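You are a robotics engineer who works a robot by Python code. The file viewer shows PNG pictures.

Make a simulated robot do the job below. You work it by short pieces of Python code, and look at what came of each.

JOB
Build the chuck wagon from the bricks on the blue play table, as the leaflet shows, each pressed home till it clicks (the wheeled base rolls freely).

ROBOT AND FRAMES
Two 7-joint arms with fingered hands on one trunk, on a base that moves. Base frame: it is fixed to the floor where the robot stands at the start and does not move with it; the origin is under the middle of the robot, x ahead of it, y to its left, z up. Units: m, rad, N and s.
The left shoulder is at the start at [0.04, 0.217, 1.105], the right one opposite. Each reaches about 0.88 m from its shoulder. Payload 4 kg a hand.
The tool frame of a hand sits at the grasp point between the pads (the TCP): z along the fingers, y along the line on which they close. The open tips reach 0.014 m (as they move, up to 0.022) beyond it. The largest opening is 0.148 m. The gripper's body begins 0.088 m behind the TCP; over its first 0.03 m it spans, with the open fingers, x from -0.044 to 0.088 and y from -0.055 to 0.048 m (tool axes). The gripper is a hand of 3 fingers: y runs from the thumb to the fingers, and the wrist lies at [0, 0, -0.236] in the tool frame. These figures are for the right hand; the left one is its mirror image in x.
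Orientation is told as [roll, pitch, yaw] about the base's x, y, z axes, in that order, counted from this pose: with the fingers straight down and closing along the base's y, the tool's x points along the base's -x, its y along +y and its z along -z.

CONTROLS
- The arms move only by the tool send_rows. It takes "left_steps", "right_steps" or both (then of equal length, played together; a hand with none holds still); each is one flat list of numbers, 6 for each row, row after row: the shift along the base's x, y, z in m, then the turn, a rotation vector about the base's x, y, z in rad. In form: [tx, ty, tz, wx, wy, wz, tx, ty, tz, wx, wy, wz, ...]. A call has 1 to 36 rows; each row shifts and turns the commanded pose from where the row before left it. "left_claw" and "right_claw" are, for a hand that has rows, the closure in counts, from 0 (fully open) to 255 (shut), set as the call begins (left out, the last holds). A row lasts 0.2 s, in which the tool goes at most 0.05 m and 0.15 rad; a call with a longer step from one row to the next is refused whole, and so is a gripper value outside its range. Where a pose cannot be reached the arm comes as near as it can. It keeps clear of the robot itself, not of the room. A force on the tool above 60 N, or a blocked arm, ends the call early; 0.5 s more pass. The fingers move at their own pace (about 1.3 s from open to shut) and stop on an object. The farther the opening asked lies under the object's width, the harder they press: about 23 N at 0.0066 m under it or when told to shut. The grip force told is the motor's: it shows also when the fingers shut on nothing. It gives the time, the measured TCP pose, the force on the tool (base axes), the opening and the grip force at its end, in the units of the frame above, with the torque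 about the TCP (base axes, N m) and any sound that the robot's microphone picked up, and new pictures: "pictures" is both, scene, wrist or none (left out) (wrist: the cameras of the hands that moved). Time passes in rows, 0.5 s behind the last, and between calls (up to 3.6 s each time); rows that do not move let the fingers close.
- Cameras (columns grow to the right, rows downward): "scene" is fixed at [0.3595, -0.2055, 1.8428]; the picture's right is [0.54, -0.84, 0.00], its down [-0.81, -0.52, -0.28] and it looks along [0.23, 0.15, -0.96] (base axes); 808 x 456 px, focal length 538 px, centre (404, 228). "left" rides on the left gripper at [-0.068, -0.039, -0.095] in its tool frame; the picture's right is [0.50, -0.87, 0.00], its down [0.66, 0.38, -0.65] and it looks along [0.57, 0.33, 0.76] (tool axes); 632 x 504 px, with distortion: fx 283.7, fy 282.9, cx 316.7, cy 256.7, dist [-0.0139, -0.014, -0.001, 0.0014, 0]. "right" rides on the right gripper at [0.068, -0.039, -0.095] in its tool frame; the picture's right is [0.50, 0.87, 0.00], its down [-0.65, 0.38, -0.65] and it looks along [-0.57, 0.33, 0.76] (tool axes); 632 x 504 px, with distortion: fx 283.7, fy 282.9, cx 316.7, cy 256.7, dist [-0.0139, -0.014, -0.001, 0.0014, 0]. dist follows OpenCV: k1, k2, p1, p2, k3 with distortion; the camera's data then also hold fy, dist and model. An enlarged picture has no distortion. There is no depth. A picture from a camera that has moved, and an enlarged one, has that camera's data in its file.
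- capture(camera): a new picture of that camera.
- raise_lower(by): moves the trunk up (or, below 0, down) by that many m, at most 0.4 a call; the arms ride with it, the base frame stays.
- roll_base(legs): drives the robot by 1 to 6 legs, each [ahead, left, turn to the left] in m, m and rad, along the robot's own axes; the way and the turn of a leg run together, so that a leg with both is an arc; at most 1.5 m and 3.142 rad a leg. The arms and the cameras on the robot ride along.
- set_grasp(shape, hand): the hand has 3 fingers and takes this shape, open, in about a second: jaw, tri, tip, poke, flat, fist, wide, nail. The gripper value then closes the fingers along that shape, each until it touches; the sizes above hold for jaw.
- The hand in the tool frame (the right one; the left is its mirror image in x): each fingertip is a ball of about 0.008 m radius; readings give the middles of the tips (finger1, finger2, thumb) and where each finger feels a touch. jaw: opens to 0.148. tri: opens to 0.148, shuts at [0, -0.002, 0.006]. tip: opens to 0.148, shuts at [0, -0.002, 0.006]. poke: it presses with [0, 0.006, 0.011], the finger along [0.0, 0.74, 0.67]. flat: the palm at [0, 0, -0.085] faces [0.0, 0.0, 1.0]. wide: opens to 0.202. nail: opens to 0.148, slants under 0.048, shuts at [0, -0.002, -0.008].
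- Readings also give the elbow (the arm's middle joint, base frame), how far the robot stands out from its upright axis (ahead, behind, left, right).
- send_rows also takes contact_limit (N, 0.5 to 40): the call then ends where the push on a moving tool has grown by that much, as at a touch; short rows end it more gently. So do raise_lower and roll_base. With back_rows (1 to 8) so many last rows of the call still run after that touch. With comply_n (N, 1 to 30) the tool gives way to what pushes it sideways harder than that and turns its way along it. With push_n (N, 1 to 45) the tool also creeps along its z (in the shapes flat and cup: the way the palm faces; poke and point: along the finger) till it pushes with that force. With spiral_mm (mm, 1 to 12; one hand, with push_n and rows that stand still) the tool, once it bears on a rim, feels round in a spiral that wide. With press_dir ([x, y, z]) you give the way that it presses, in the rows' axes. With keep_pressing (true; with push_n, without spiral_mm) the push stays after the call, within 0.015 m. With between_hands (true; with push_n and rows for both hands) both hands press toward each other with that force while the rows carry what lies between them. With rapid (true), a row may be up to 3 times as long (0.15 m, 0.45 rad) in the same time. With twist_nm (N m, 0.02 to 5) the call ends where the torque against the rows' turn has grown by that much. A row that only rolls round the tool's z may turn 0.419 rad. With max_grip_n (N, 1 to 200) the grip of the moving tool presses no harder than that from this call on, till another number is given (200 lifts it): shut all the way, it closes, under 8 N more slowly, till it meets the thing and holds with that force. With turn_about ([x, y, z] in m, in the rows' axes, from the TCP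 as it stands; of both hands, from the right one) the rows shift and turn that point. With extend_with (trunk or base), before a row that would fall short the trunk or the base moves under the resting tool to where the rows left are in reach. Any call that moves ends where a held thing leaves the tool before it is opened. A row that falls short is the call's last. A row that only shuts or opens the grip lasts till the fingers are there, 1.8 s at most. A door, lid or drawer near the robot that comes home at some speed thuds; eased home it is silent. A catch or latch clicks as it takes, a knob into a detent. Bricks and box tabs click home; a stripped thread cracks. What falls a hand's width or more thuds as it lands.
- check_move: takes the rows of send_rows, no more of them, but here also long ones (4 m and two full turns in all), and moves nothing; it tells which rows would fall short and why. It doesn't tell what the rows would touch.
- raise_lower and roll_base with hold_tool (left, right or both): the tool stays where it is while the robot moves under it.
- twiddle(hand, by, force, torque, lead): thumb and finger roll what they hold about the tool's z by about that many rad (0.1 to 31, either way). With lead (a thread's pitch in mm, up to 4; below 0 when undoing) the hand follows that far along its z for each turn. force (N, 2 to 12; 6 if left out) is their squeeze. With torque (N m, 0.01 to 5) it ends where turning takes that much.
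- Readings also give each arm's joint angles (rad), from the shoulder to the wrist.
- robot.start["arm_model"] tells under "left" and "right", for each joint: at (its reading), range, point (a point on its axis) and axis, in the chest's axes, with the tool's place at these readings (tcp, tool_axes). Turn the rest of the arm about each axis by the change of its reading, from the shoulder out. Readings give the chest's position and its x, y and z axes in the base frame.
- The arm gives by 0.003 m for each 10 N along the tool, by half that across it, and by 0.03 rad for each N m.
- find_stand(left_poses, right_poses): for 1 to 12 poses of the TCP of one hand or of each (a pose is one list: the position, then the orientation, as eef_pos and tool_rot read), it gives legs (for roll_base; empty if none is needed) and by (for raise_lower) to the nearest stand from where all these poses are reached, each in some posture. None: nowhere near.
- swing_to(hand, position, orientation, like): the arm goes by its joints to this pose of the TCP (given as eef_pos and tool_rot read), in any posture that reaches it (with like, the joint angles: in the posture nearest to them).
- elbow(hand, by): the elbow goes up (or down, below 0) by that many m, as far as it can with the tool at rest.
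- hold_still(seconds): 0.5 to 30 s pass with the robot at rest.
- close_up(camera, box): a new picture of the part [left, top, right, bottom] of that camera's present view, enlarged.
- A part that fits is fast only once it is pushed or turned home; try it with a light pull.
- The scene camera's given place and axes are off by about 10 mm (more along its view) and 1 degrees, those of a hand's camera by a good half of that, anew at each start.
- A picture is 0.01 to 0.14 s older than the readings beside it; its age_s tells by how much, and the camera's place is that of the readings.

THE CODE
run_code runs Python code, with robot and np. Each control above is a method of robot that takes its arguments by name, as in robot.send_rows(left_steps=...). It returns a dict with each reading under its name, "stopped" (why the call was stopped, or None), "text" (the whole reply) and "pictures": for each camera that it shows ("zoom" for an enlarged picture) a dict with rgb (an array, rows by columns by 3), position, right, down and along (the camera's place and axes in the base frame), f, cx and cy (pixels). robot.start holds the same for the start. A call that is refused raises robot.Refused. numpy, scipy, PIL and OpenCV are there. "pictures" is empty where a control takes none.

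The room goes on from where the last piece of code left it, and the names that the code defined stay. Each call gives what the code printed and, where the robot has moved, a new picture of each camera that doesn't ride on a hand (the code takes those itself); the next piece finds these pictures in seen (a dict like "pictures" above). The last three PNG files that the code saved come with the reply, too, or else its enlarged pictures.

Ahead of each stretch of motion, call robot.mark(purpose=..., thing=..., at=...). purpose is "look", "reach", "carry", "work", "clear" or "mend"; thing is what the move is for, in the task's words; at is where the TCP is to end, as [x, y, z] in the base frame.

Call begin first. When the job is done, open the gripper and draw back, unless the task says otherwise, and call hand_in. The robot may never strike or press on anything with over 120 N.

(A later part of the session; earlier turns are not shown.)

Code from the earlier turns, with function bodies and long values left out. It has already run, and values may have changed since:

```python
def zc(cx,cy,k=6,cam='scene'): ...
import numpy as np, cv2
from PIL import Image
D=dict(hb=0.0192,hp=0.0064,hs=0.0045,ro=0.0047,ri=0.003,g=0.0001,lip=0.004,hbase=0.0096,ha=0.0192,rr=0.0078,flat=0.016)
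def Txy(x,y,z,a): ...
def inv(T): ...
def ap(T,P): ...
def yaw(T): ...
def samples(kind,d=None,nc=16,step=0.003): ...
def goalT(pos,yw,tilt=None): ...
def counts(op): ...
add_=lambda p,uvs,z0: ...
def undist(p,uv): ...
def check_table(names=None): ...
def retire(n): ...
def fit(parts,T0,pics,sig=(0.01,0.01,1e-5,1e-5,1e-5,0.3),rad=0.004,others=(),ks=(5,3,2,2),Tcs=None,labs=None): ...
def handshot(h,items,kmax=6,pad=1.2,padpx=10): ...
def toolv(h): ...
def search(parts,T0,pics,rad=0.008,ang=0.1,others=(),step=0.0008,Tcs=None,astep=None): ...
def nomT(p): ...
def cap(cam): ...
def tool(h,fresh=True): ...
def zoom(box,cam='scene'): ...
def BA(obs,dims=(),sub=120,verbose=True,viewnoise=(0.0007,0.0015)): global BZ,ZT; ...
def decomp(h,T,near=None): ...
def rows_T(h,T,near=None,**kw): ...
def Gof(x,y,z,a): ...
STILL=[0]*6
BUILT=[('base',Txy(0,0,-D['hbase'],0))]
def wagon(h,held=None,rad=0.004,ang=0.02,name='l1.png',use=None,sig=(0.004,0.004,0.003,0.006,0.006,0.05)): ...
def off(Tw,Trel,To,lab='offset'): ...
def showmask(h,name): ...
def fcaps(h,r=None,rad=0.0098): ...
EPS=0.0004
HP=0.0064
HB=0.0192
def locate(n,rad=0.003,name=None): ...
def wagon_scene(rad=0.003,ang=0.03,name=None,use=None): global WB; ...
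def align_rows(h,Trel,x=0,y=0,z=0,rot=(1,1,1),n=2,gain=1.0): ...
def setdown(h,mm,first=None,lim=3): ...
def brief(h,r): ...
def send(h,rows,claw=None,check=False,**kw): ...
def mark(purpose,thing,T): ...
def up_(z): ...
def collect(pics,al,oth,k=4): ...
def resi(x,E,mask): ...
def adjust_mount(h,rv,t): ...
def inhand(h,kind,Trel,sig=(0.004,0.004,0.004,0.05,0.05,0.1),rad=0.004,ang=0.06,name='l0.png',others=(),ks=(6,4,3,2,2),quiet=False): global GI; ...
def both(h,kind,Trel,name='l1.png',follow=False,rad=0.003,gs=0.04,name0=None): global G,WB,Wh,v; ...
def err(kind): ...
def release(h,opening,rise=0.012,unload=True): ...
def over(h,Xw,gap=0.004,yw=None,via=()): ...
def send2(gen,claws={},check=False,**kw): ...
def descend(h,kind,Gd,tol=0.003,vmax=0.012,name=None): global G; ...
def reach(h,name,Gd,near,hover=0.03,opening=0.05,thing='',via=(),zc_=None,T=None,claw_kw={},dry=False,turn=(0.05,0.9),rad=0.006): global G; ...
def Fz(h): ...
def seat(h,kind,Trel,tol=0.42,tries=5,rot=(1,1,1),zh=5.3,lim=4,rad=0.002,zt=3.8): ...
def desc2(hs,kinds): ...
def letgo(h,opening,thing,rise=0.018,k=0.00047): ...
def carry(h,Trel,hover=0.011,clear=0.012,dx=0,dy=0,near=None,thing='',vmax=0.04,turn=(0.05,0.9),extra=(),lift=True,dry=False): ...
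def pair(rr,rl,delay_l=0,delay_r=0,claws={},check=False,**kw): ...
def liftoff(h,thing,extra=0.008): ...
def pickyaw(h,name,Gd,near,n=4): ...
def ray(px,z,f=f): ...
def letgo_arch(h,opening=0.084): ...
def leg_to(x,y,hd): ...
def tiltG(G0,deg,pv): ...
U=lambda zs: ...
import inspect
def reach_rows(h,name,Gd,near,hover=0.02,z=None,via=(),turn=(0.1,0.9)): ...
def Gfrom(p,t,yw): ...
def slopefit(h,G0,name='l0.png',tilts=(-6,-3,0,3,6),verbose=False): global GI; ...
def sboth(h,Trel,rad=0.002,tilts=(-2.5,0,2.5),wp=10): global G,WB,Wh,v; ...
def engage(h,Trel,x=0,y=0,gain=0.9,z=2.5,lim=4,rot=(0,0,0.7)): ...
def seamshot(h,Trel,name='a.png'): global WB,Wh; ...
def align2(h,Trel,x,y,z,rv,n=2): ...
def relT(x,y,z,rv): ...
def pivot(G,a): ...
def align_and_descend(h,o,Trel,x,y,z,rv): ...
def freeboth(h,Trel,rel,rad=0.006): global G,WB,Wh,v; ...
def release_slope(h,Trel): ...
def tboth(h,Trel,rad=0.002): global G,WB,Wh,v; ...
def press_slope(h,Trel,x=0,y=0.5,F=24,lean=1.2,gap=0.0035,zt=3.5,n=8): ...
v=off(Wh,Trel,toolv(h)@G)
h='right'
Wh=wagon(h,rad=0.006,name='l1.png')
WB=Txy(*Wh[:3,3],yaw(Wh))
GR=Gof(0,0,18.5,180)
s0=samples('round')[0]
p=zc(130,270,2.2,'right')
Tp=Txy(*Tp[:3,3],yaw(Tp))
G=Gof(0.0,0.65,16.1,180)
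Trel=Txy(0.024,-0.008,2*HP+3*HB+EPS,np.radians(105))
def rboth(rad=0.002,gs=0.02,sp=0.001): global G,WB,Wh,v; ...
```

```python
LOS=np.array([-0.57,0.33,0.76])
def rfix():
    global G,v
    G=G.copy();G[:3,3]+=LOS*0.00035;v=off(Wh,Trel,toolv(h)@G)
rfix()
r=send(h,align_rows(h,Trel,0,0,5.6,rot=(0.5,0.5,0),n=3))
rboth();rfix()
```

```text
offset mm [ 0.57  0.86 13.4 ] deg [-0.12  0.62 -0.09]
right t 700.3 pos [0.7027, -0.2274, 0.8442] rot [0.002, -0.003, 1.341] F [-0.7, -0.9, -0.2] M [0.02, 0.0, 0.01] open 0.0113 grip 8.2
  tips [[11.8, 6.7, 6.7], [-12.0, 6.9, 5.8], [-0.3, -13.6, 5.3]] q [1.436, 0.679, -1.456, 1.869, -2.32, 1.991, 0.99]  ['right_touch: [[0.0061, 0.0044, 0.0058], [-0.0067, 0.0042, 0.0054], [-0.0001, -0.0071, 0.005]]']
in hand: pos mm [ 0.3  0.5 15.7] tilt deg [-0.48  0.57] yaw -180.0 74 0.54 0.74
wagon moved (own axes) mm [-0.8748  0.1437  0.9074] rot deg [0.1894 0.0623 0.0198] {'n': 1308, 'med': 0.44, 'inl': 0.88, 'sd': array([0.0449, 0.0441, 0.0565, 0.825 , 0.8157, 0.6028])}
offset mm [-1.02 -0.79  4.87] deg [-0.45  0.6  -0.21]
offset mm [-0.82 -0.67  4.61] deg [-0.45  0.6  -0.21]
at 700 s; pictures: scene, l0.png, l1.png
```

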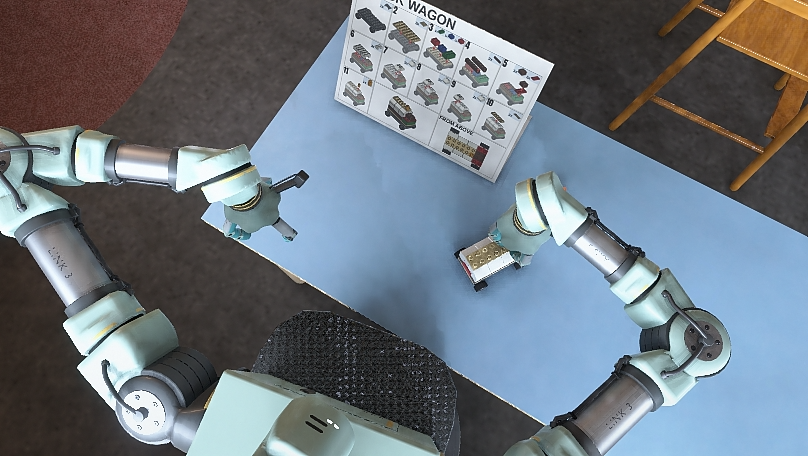

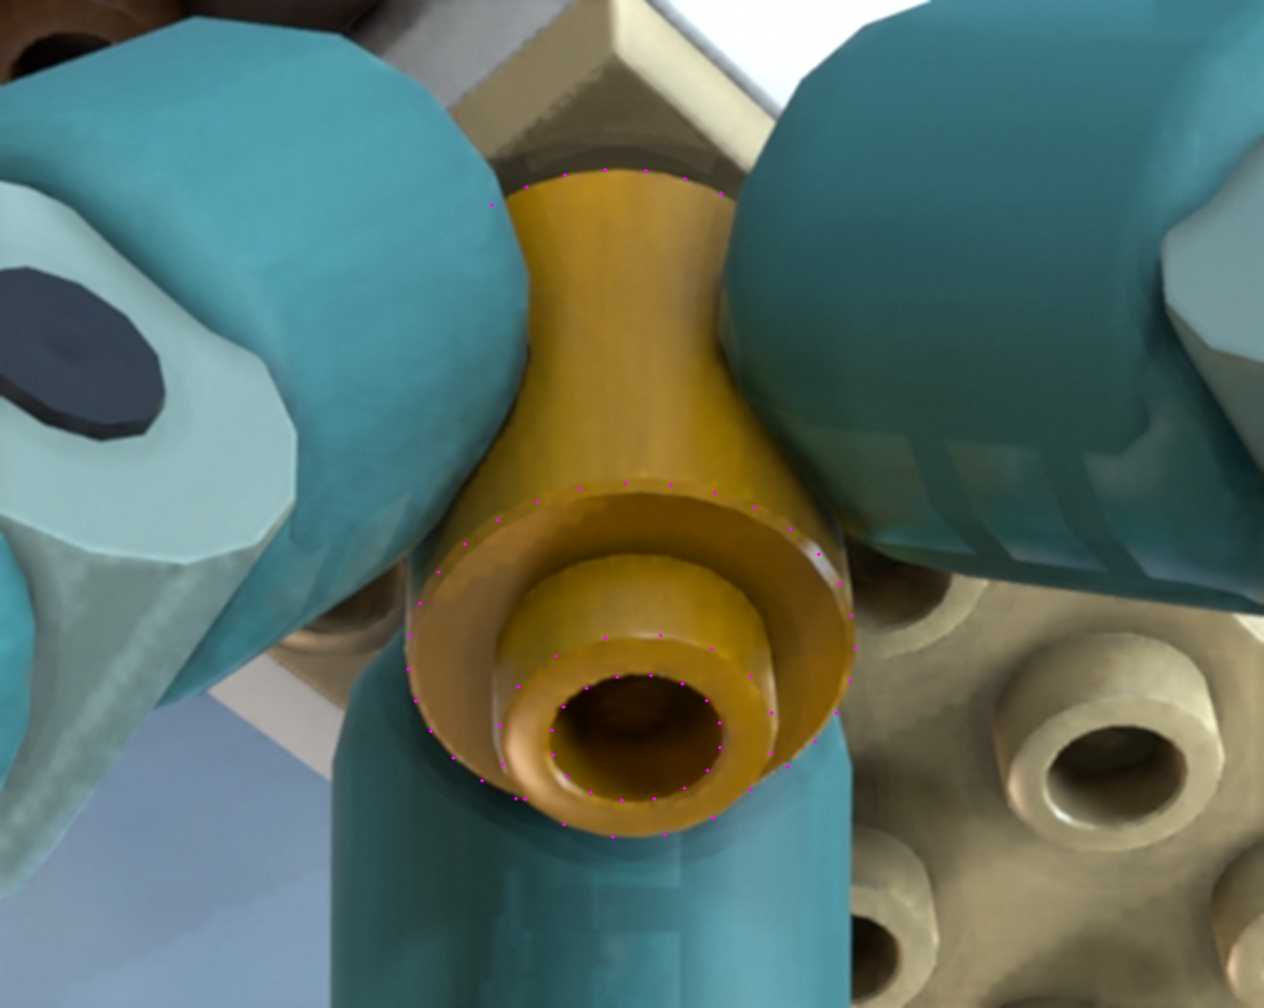

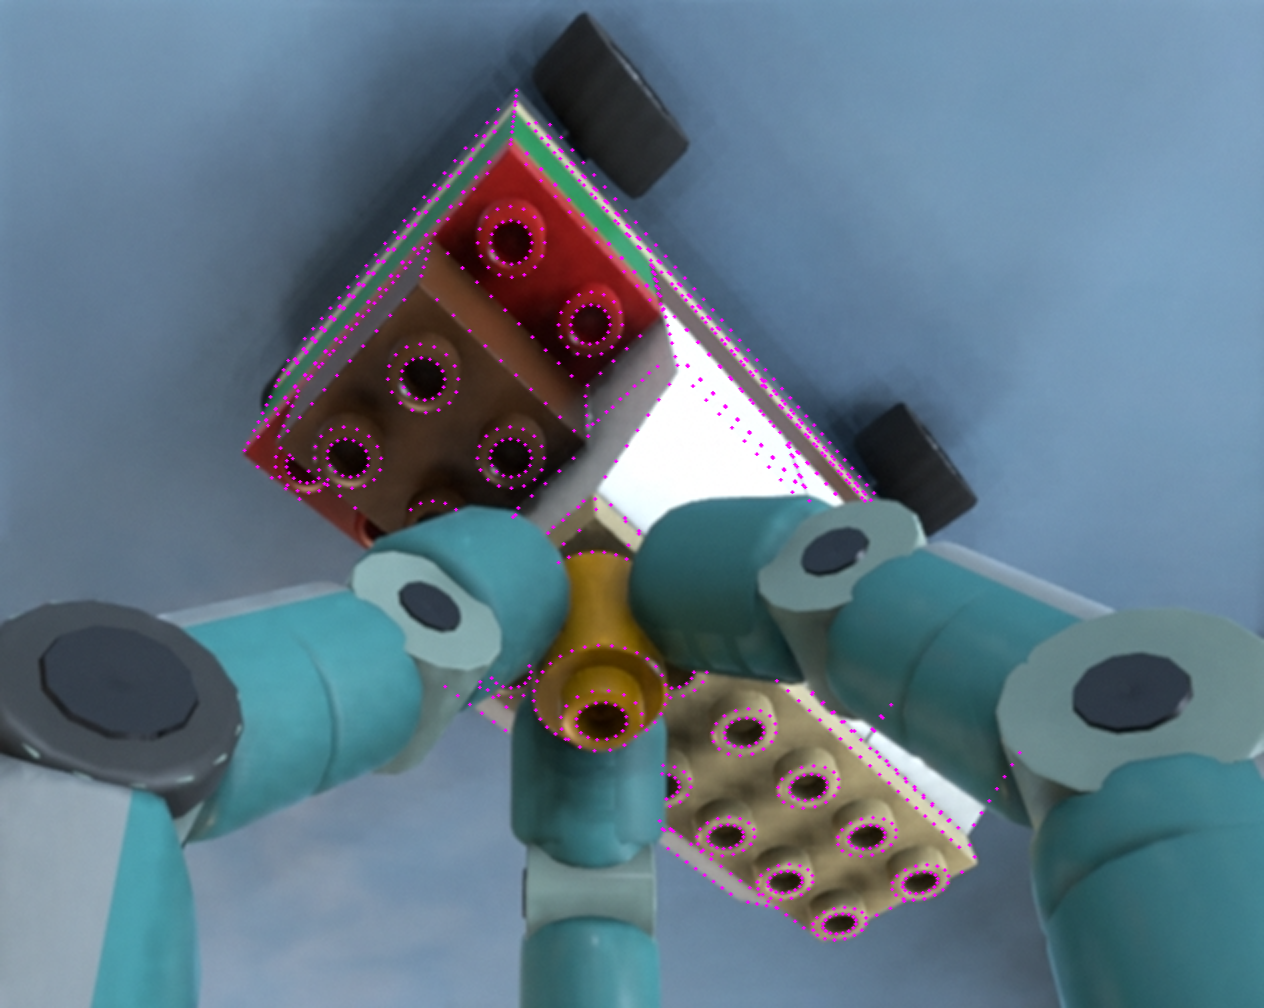

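```python
r=send(h,align_rows(h,Trel,0,0,4.9,rot=(0,0,0),n=2,gain=0.85))
rboth();rfix()
```

```text
right t 700.9 pos [0.7015, -0.2268, 0.8429] rot [0.002, -0.003, 1.341] F [-0.2, 0.2, -0.8] M [0.01, 0.0, 0.02] open 0.0113 grip 7.5
  tips [[11.8, 6.7, 6.7], [-12.0, 6.9, 5.8], [-0.3, -13.6, 5.3]] q [1.436, 0.677, -1.456, 1.869, -2.321, 1.99, 0.991]  ['right_touch: [[0.0069, 0.0038, 0.0065], [-0.0072, 0.004, 0.0064], [0.0001, -0.0067, 0.0049]]']
in hand: pos mm [ 0.2  0.5 15.9] tilt deg [-0.64  0.68] yaw -180.0 71 0.56 0.79
wagon moved (own axes) mm [-0.1339  0.4999 -0.8823] rot deg [0.184  0.0463 0.0054] {'n': 1298, 'med': 0.44, 'inl': 0.88, 'sd': array([0.0459, 0.0448, 0.0565, 0.8251, 0.8372, 0.6047])}
offset mm [-0.43 -0.33  4.54] deg [-0.56  0.7  -0.22]
offset mm [-0.23 -0.22  4.28] deg [-0.56  0.7  -0.22]
at 701 s; pictures: scene, l0.png, l1.png
```

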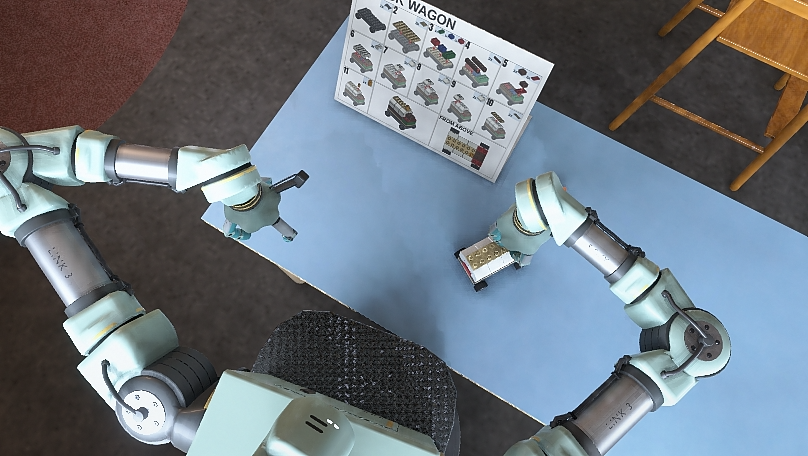

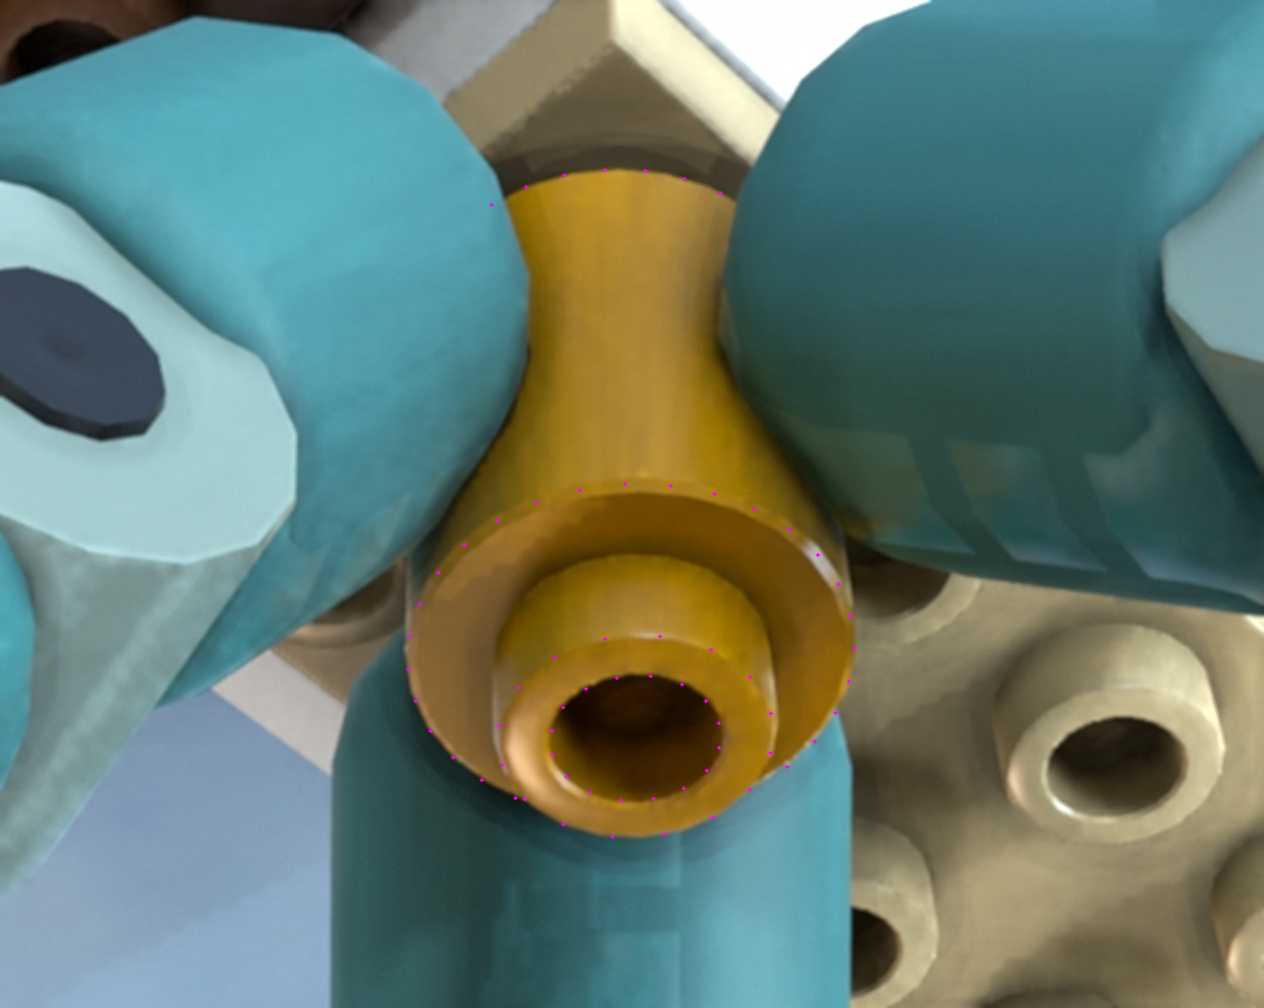

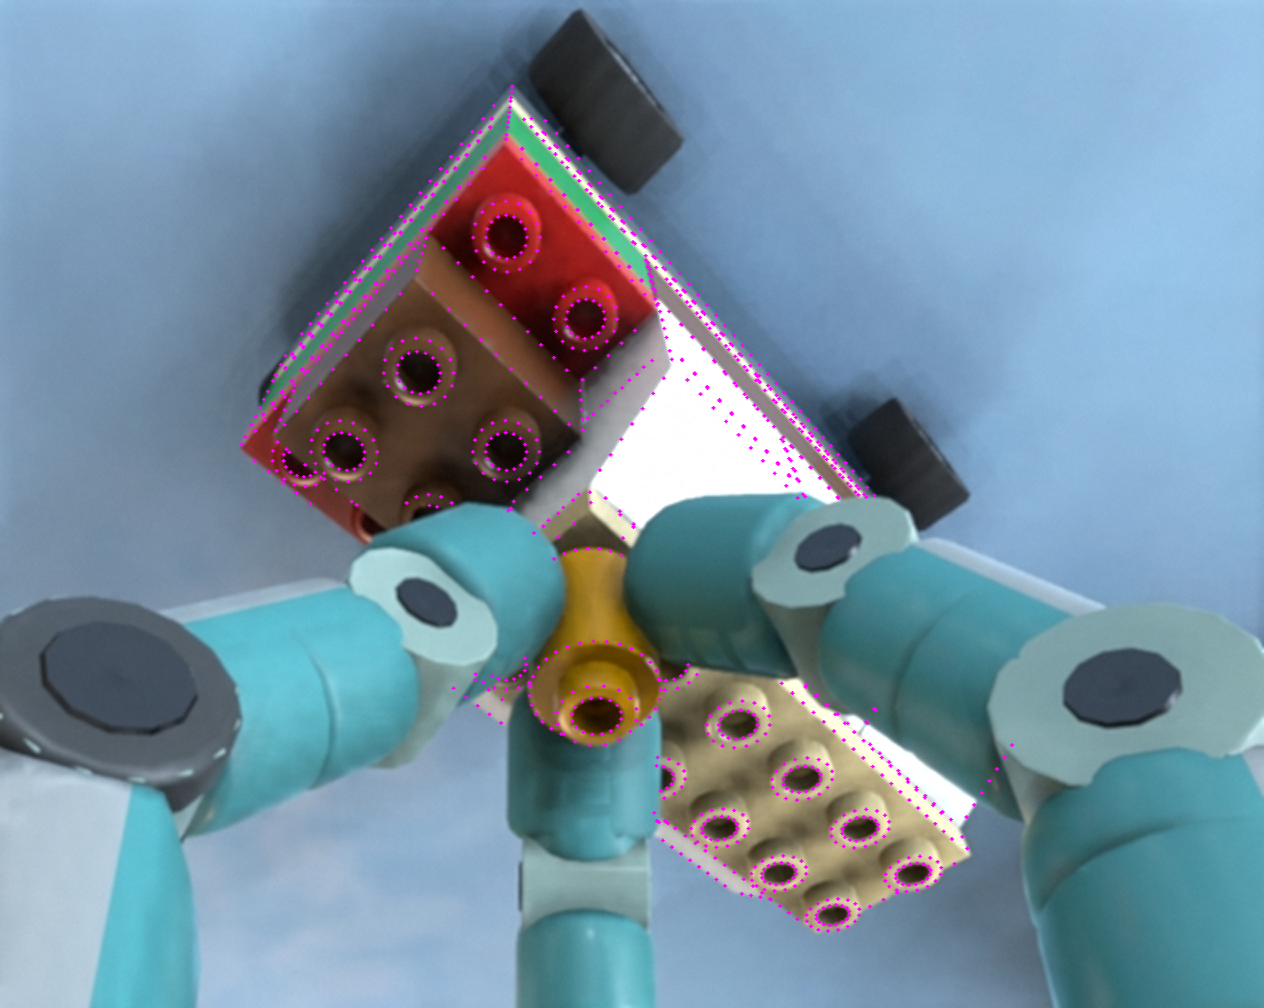

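```python
a=align_rows(h,Trel,0.1,0.05,v[2]-0.2,rot=(0,0,0),n=1)
r=send(h,a+list(U([-0.6,-0.7,-0.7,-0.6])),contact_limit=4)
G=Gof(0.3,0.5,15.7,180)
rboth()
```

```text
right t 703.0 pos [0.7016, -0.226, 0.8432] rot [0.002, -0.003, 1.339] F [-0.4, 0.0, 2.3] M [-0.02, -0.01, 0.03] open 0.011 grip 8.0
  tips [[11.8, 6.7, 6.7], [-12.0, 6.9, 5.8], [0.2, -12.7, 6.0]] q [1.435, 0.675, -1.457, 1.869, -2.321, 1.99, 0.995] STOP stopped in row 5 (right hand): the force on the tool changed by as much as was asked; the  ['right_touch: [[0.0071, 0.0041, 0.0056], [-0.0068, 0.0045, 0.006], [0.0003, -0.0065, 0.0057]]']
in hand: pos mm [ 0.4  0.4 15.4] tilt deg [-0.06  0.19] yaw 180.0 77 0.58 0.68
wagon moved (own axes) mm [0.88   0.6176 0.7923] rot deg [ 0.2423  0.0615 -0.0257] {'n': 1308, 'med': 0.5, 'inl': 0.87, 'sd': array([0.0514, 0.0487, 0.0632, 0.9092, 0.936 , 0.66  ])}
offset mm [0.48 0.64 4.41] deg [-0.08  0.19 -0.25]
at 703 s; pictures: scene, l0.png, l1.png
```

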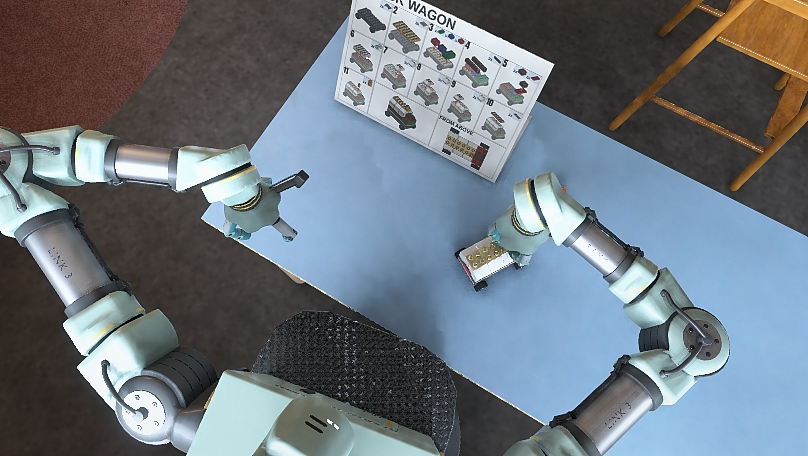

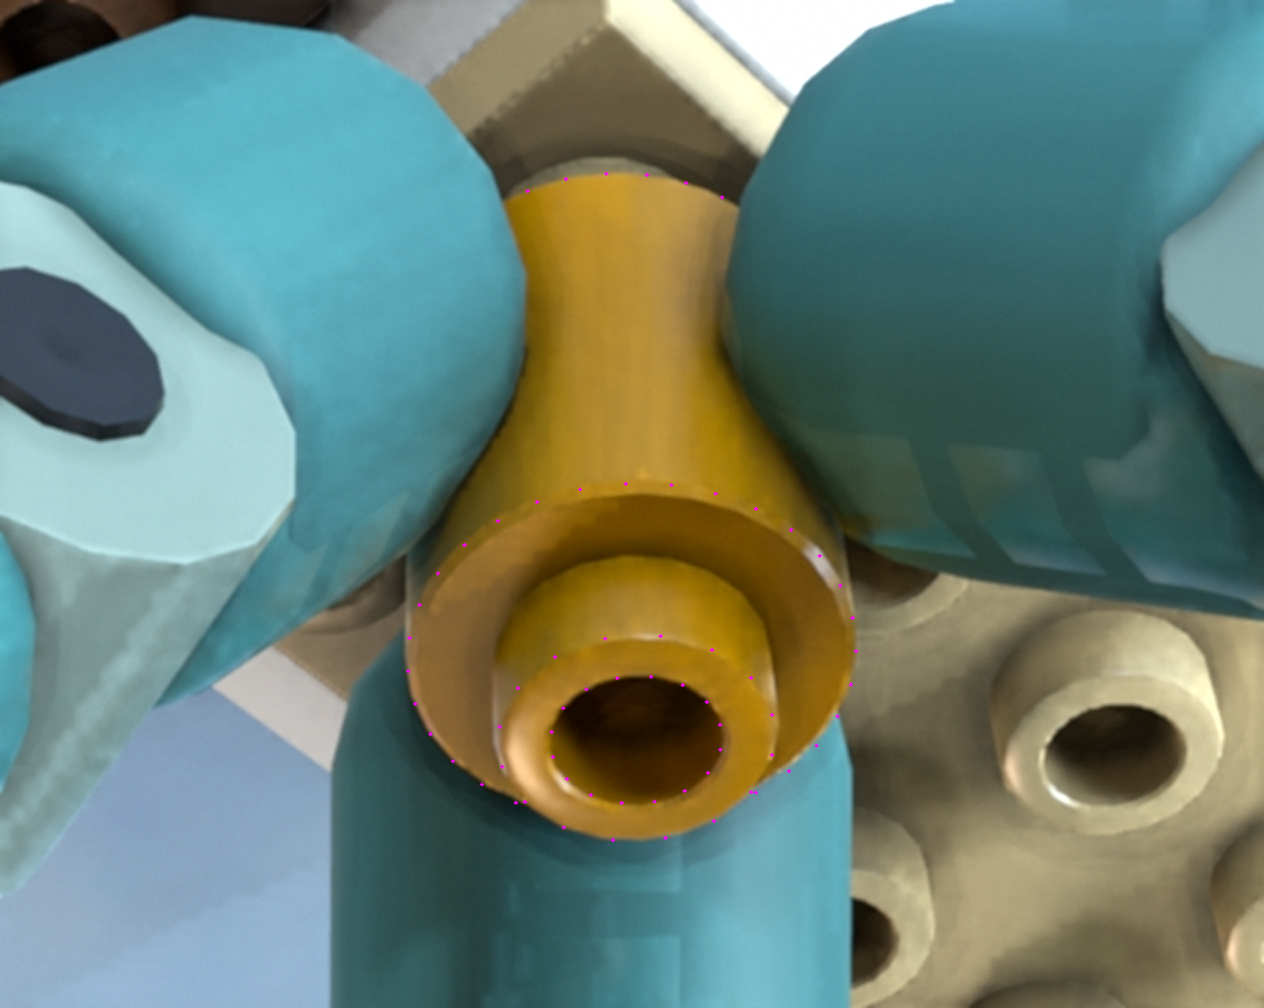

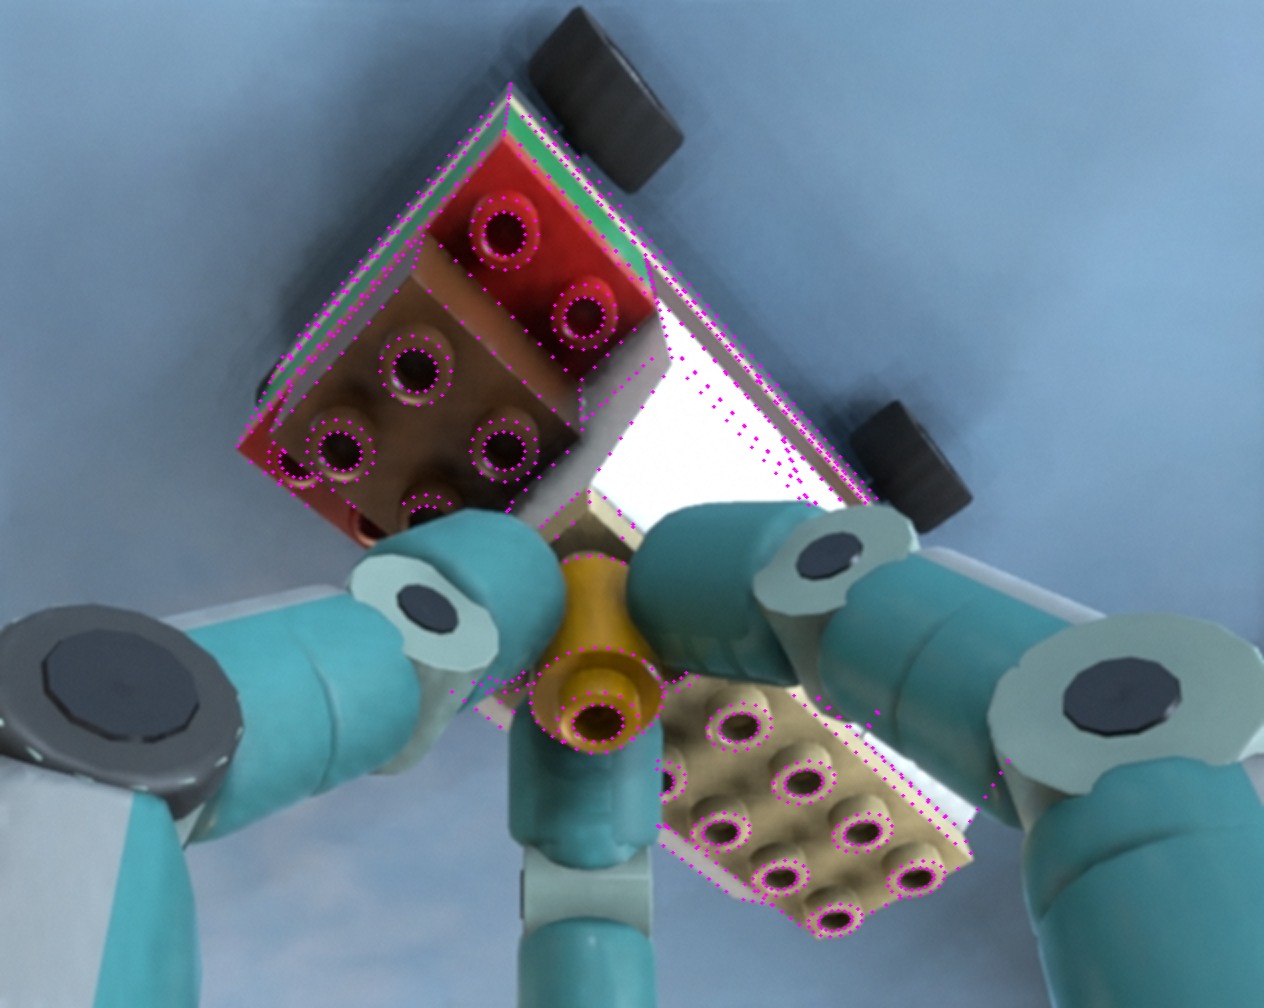

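```python
import inspect
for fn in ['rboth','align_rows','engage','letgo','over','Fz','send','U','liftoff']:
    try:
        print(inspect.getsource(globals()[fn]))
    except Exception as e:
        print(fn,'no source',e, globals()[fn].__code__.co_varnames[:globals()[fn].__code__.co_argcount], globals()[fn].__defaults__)
rboth()
print(v)
```

```text
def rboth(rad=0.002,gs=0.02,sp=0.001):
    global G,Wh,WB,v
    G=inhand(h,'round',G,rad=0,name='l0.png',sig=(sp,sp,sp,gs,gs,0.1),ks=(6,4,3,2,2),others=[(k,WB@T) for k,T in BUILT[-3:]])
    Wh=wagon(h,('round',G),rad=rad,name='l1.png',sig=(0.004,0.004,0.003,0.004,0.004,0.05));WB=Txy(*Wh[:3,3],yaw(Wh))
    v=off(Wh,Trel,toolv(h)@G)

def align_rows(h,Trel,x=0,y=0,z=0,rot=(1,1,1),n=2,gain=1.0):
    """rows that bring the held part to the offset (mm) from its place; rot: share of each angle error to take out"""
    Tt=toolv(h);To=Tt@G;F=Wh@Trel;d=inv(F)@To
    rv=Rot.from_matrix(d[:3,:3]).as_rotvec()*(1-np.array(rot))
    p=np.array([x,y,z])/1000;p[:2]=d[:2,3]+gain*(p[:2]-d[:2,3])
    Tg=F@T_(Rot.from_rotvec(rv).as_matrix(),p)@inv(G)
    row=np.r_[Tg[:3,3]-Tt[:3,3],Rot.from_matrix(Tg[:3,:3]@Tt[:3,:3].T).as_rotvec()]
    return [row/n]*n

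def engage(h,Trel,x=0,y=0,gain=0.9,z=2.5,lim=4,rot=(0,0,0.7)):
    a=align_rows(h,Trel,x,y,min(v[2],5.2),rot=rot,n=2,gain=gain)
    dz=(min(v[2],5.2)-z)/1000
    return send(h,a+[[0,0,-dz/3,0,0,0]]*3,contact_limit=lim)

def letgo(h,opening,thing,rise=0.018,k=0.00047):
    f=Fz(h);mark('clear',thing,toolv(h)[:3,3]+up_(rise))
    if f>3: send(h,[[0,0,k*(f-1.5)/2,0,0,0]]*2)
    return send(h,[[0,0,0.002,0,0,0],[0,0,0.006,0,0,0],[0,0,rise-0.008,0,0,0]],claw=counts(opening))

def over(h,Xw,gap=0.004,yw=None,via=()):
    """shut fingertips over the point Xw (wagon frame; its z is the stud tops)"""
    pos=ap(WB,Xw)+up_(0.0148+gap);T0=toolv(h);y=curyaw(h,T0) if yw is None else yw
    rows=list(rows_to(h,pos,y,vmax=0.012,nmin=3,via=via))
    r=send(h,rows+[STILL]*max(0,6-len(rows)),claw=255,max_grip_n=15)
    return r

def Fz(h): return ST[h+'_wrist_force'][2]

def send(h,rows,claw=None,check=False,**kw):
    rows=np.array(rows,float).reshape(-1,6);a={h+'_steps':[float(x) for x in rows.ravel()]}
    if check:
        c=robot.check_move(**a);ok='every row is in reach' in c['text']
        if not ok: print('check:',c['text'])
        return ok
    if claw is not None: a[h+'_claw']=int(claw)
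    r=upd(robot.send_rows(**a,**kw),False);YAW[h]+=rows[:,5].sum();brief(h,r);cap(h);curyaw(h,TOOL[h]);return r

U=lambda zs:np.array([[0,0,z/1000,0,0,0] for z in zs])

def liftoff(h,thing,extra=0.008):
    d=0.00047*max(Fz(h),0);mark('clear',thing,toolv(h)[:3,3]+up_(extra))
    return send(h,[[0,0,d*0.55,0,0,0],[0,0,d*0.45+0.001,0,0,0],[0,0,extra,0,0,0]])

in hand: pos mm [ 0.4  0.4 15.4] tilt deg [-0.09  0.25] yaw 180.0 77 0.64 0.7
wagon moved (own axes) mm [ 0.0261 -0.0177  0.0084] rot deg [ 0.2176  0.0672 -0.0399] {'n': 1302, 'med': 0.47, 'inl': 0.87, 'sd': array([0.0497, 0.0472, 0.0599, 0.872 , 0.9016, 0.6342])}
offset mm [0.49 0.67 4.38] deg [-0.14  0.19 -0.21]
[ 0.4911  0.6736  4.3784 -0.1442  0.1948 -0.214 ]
at 703 s; pictures: l0.png, l1.png
```

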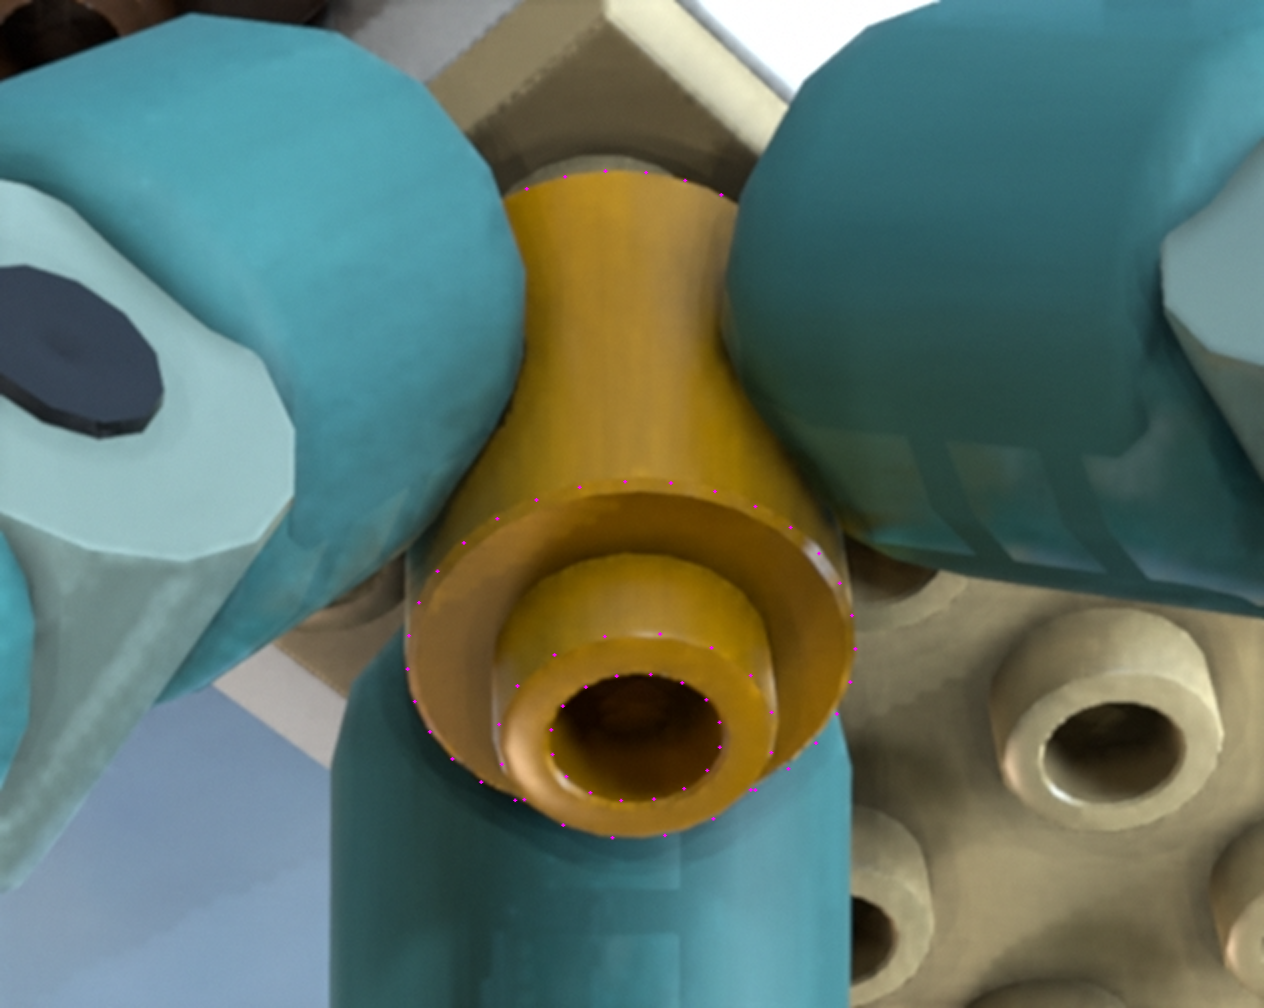

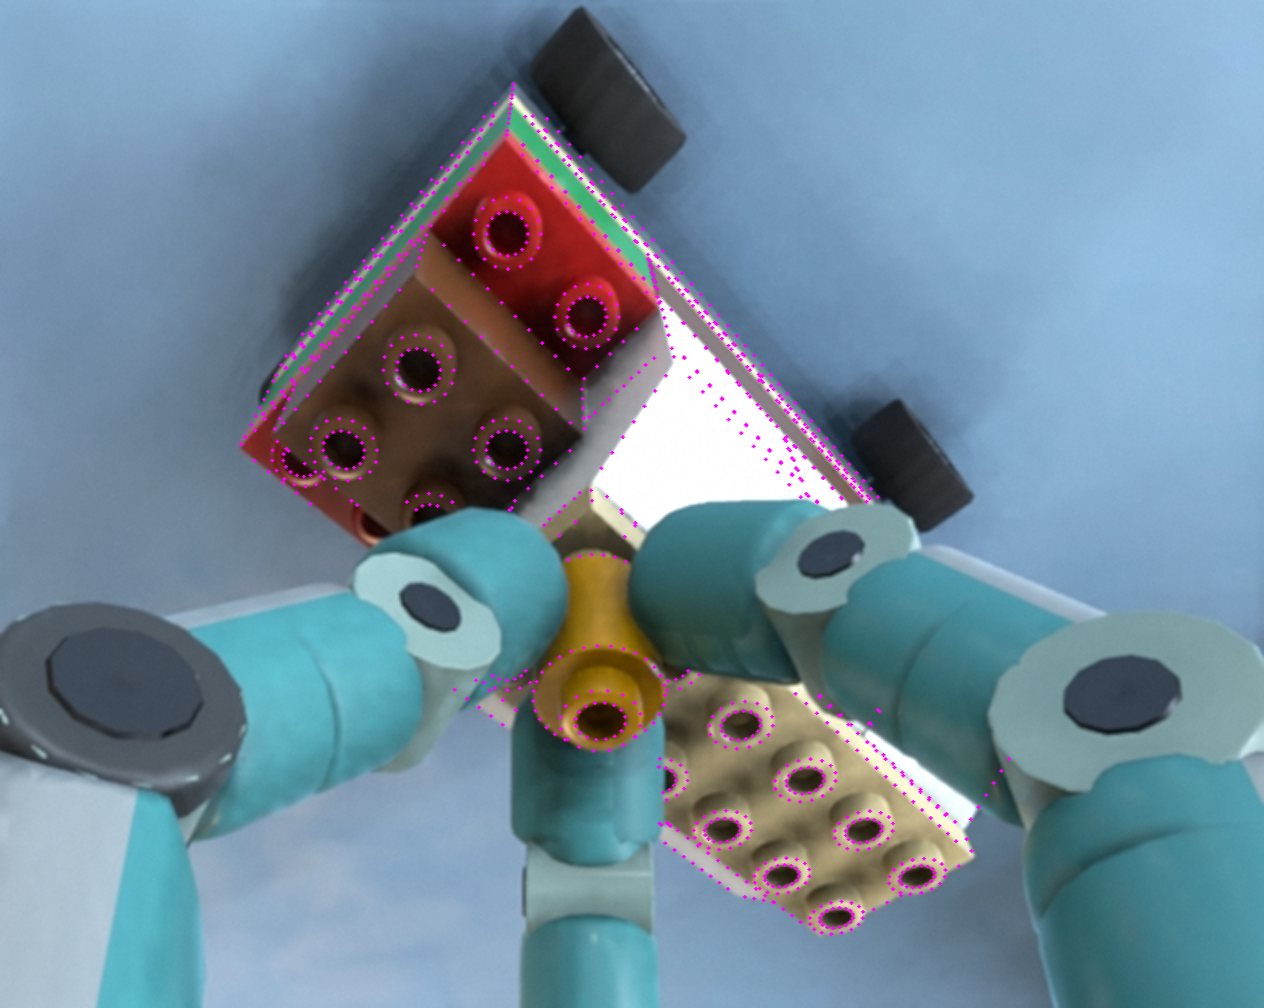

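```python
mark('carry','orange round 1x1 brick',ap(Wh@Trel,[0,0,0.0155]))
a=align_rows(h,Trel,0,0,v[2],rot=(0,0,0),n=2,gain=0.8)
print(np.array(a)*1000)
f=max(Fz(h),0)
rows=[[0,0,0.00045*f+0.0005,0,0,0]]+[list(x) for x in a]
send(h,rows)
rboth()
```

```text
[[ 0.2182 -0.2522 -0.0008 -0.     -0.      0.    ]
 [ 0.2182 -0.2522 -0.0008 -0.     -0.      0.    ]]
right t 704.0 pos [0.7009, -0.226, 0.8432] rot [0.002, -0.003, 1.341] F [0.9, -0.4, -0.6] M [0.01, 0.0, 0.05] open 0.0109 grip 7.6
  tips [[11.8, 6.7, 6.7], [-12.0, 6.9, 5.8], [0.2, -12.7, 6.0]] q [1.438, 0.675, -1.456, 1.869, -2.32, 1.991, 0.993]  ['right_touch: [[0.0071, 0.0039, 0.0061], [-0.007, 0.0045, 0.0057], [-0.0004, -0.0073, 0.0065]]']
in hand: pos mm [ 0.1  0.4 16. ] tilt deg [0.27 0.24] yaw 180.0 70 0.53 0.77
wagon moved (own axes) mm [-0.6983 -0.9493 -0.5143] rot deg [0.2162 0.0461 0.0409] {'n': 1302, 'med': 0.46, 'inl': 0.87, 'sd': array([0.0491, 0.0462, 0.0593, 0.8577, 0.8928, 0.6214])}
offset mm [0.35 0.12 4.84] deg [-0.11 -0.18 -0.19]
at 704 s; pictures: scene, l0.png, l1.png
```

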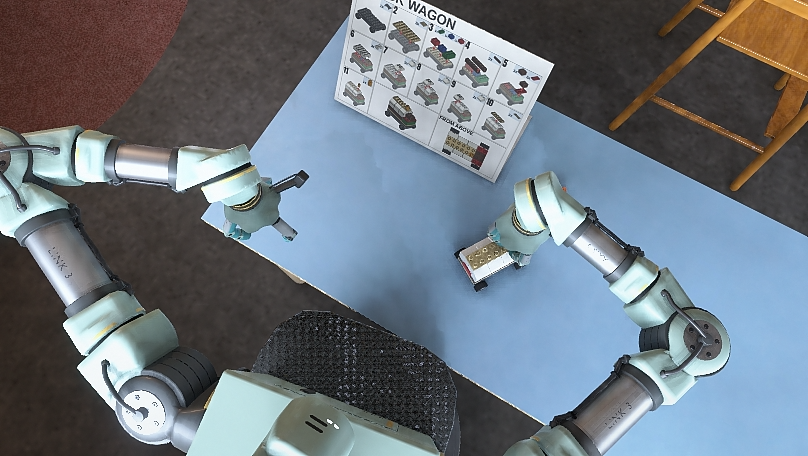

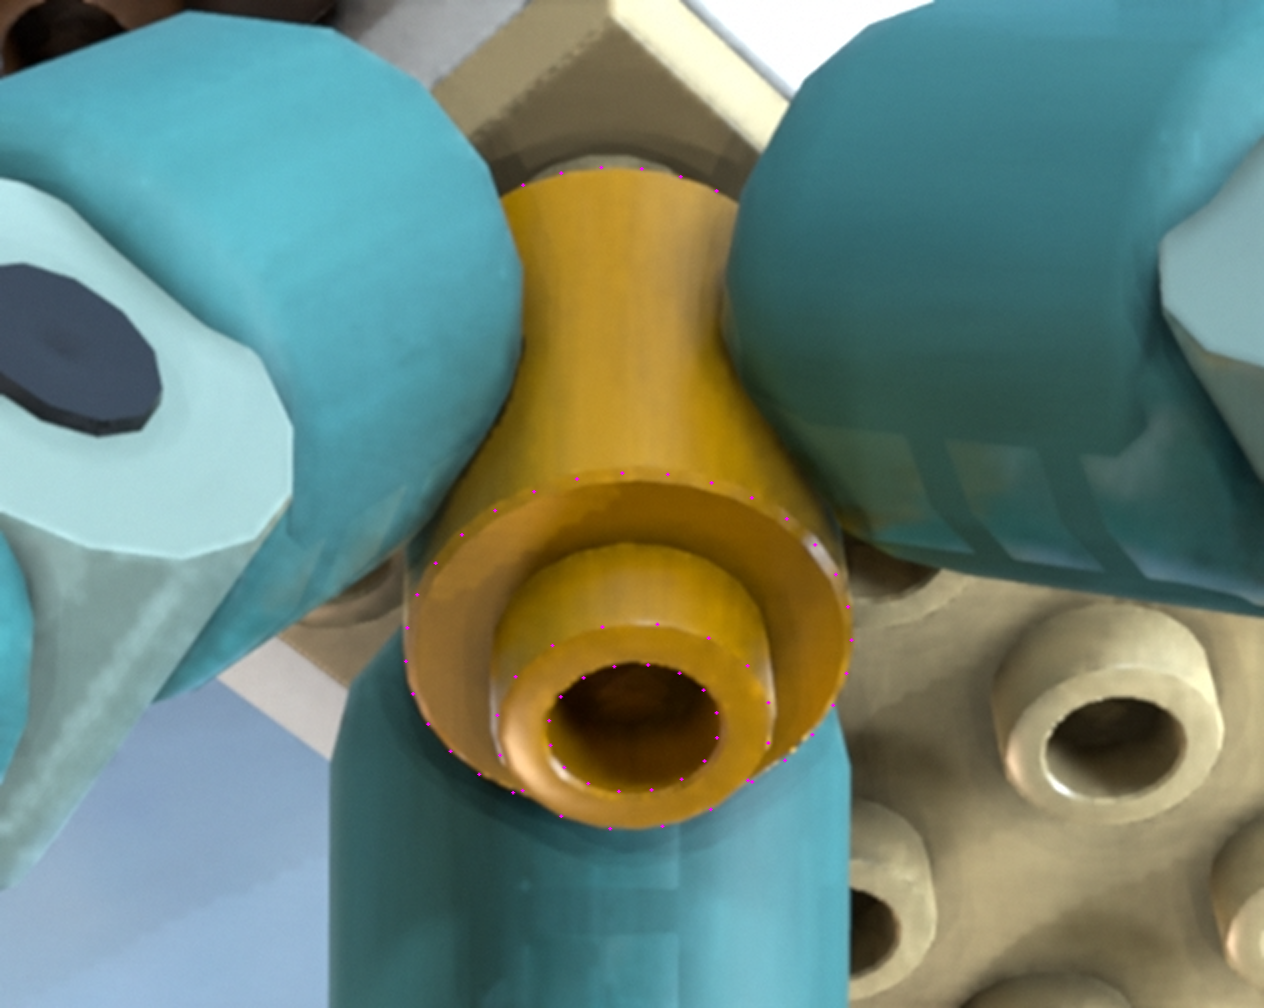

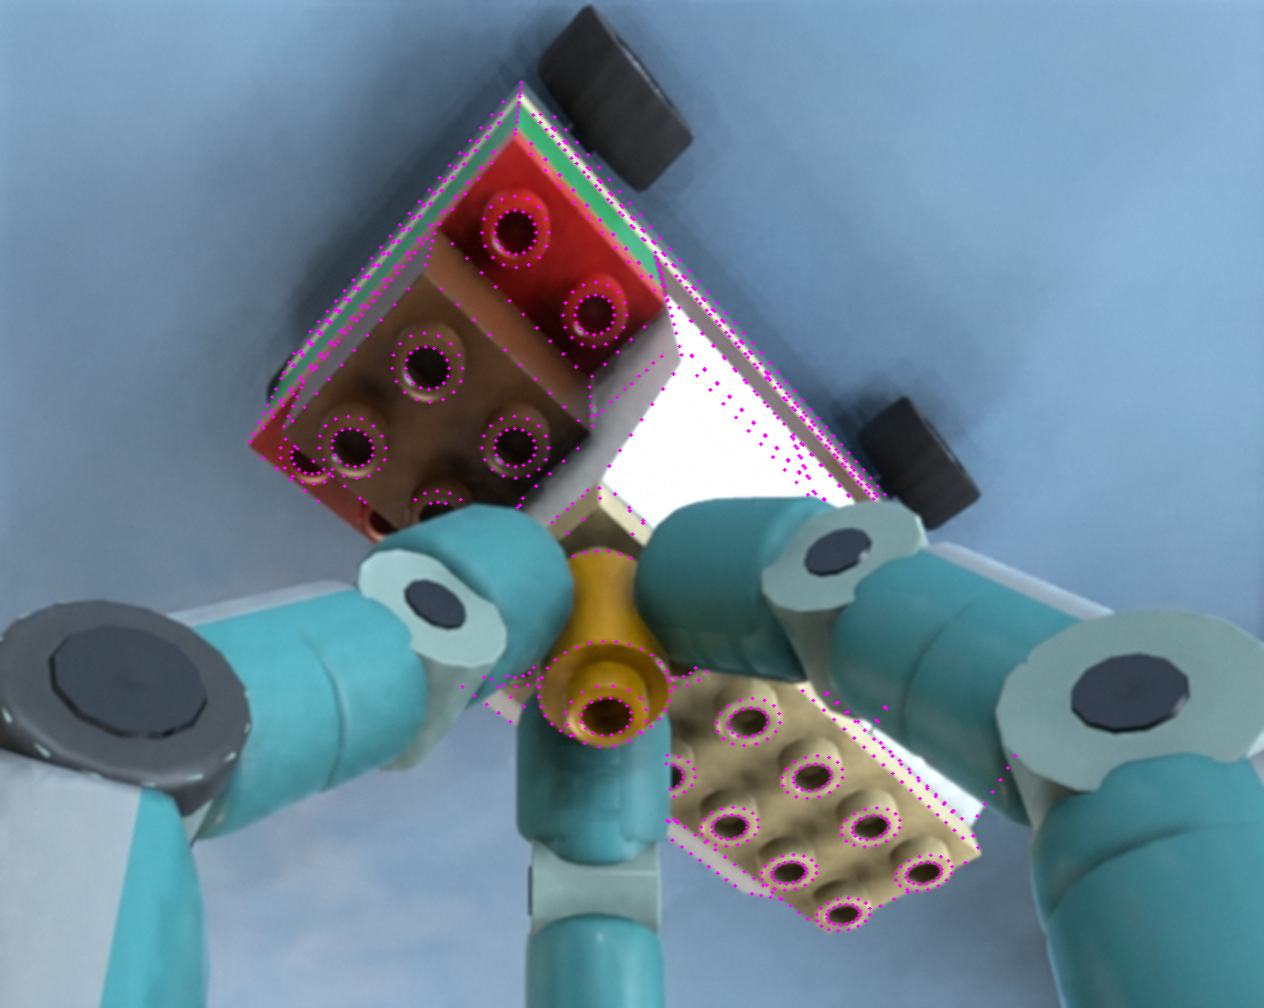

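```python
a=align_rows(h,Trel,0,0,v[2],rot=(0,0,0),n=1,gain=0.7)
send(h,list(a)+list(U([-0.9,-0.9,-0.9])),contact_limit=4)
rboth()
```

```text
right t 705.4 pos [0.7011, -0.2272, 0.8406] rot [0.002, -0.003, 1.341] F [0.9, -0.2, 2.7] M [-0.01, 0.02, 0.03] open 0.0109 grip 8.2
  tips [[11.8, 6.7, 6.7], [-12.0, 6.9, 5.8], [0.2, -12.7, 6.0]] q [1.433, 0.677, -1.457, 1.871, -2.323, 1.986, 0.995]  ['right_touch: [[0.0069, 0.0049, 0.0062], [-0.0067, 0.0043, 0.0061], [0.0003, -0.0064, 0.0059]]']
in hand: pos mm [-0.   0.4 15.9] tilt deg [0.5  0.37] yaw 180.0 72 0.54 0.72
wagon moved (own axes) mm [-0.1622 -0.5308 -0.9283] rot deg [ 0.2302  0.0511 -0.0187] {'n': 1299, 'med': 0.49, 'inl': 0.87, 'sd': array([0.0514, 0.0493, 0.0628, 0.9102, 0.9325, 0.6669])}
offset mm [ 0.1  -0.06  2.98] deg [-0.29 -0.42 -0.23]
at 705 s; pictures: scene, l0.png, l1.png
```

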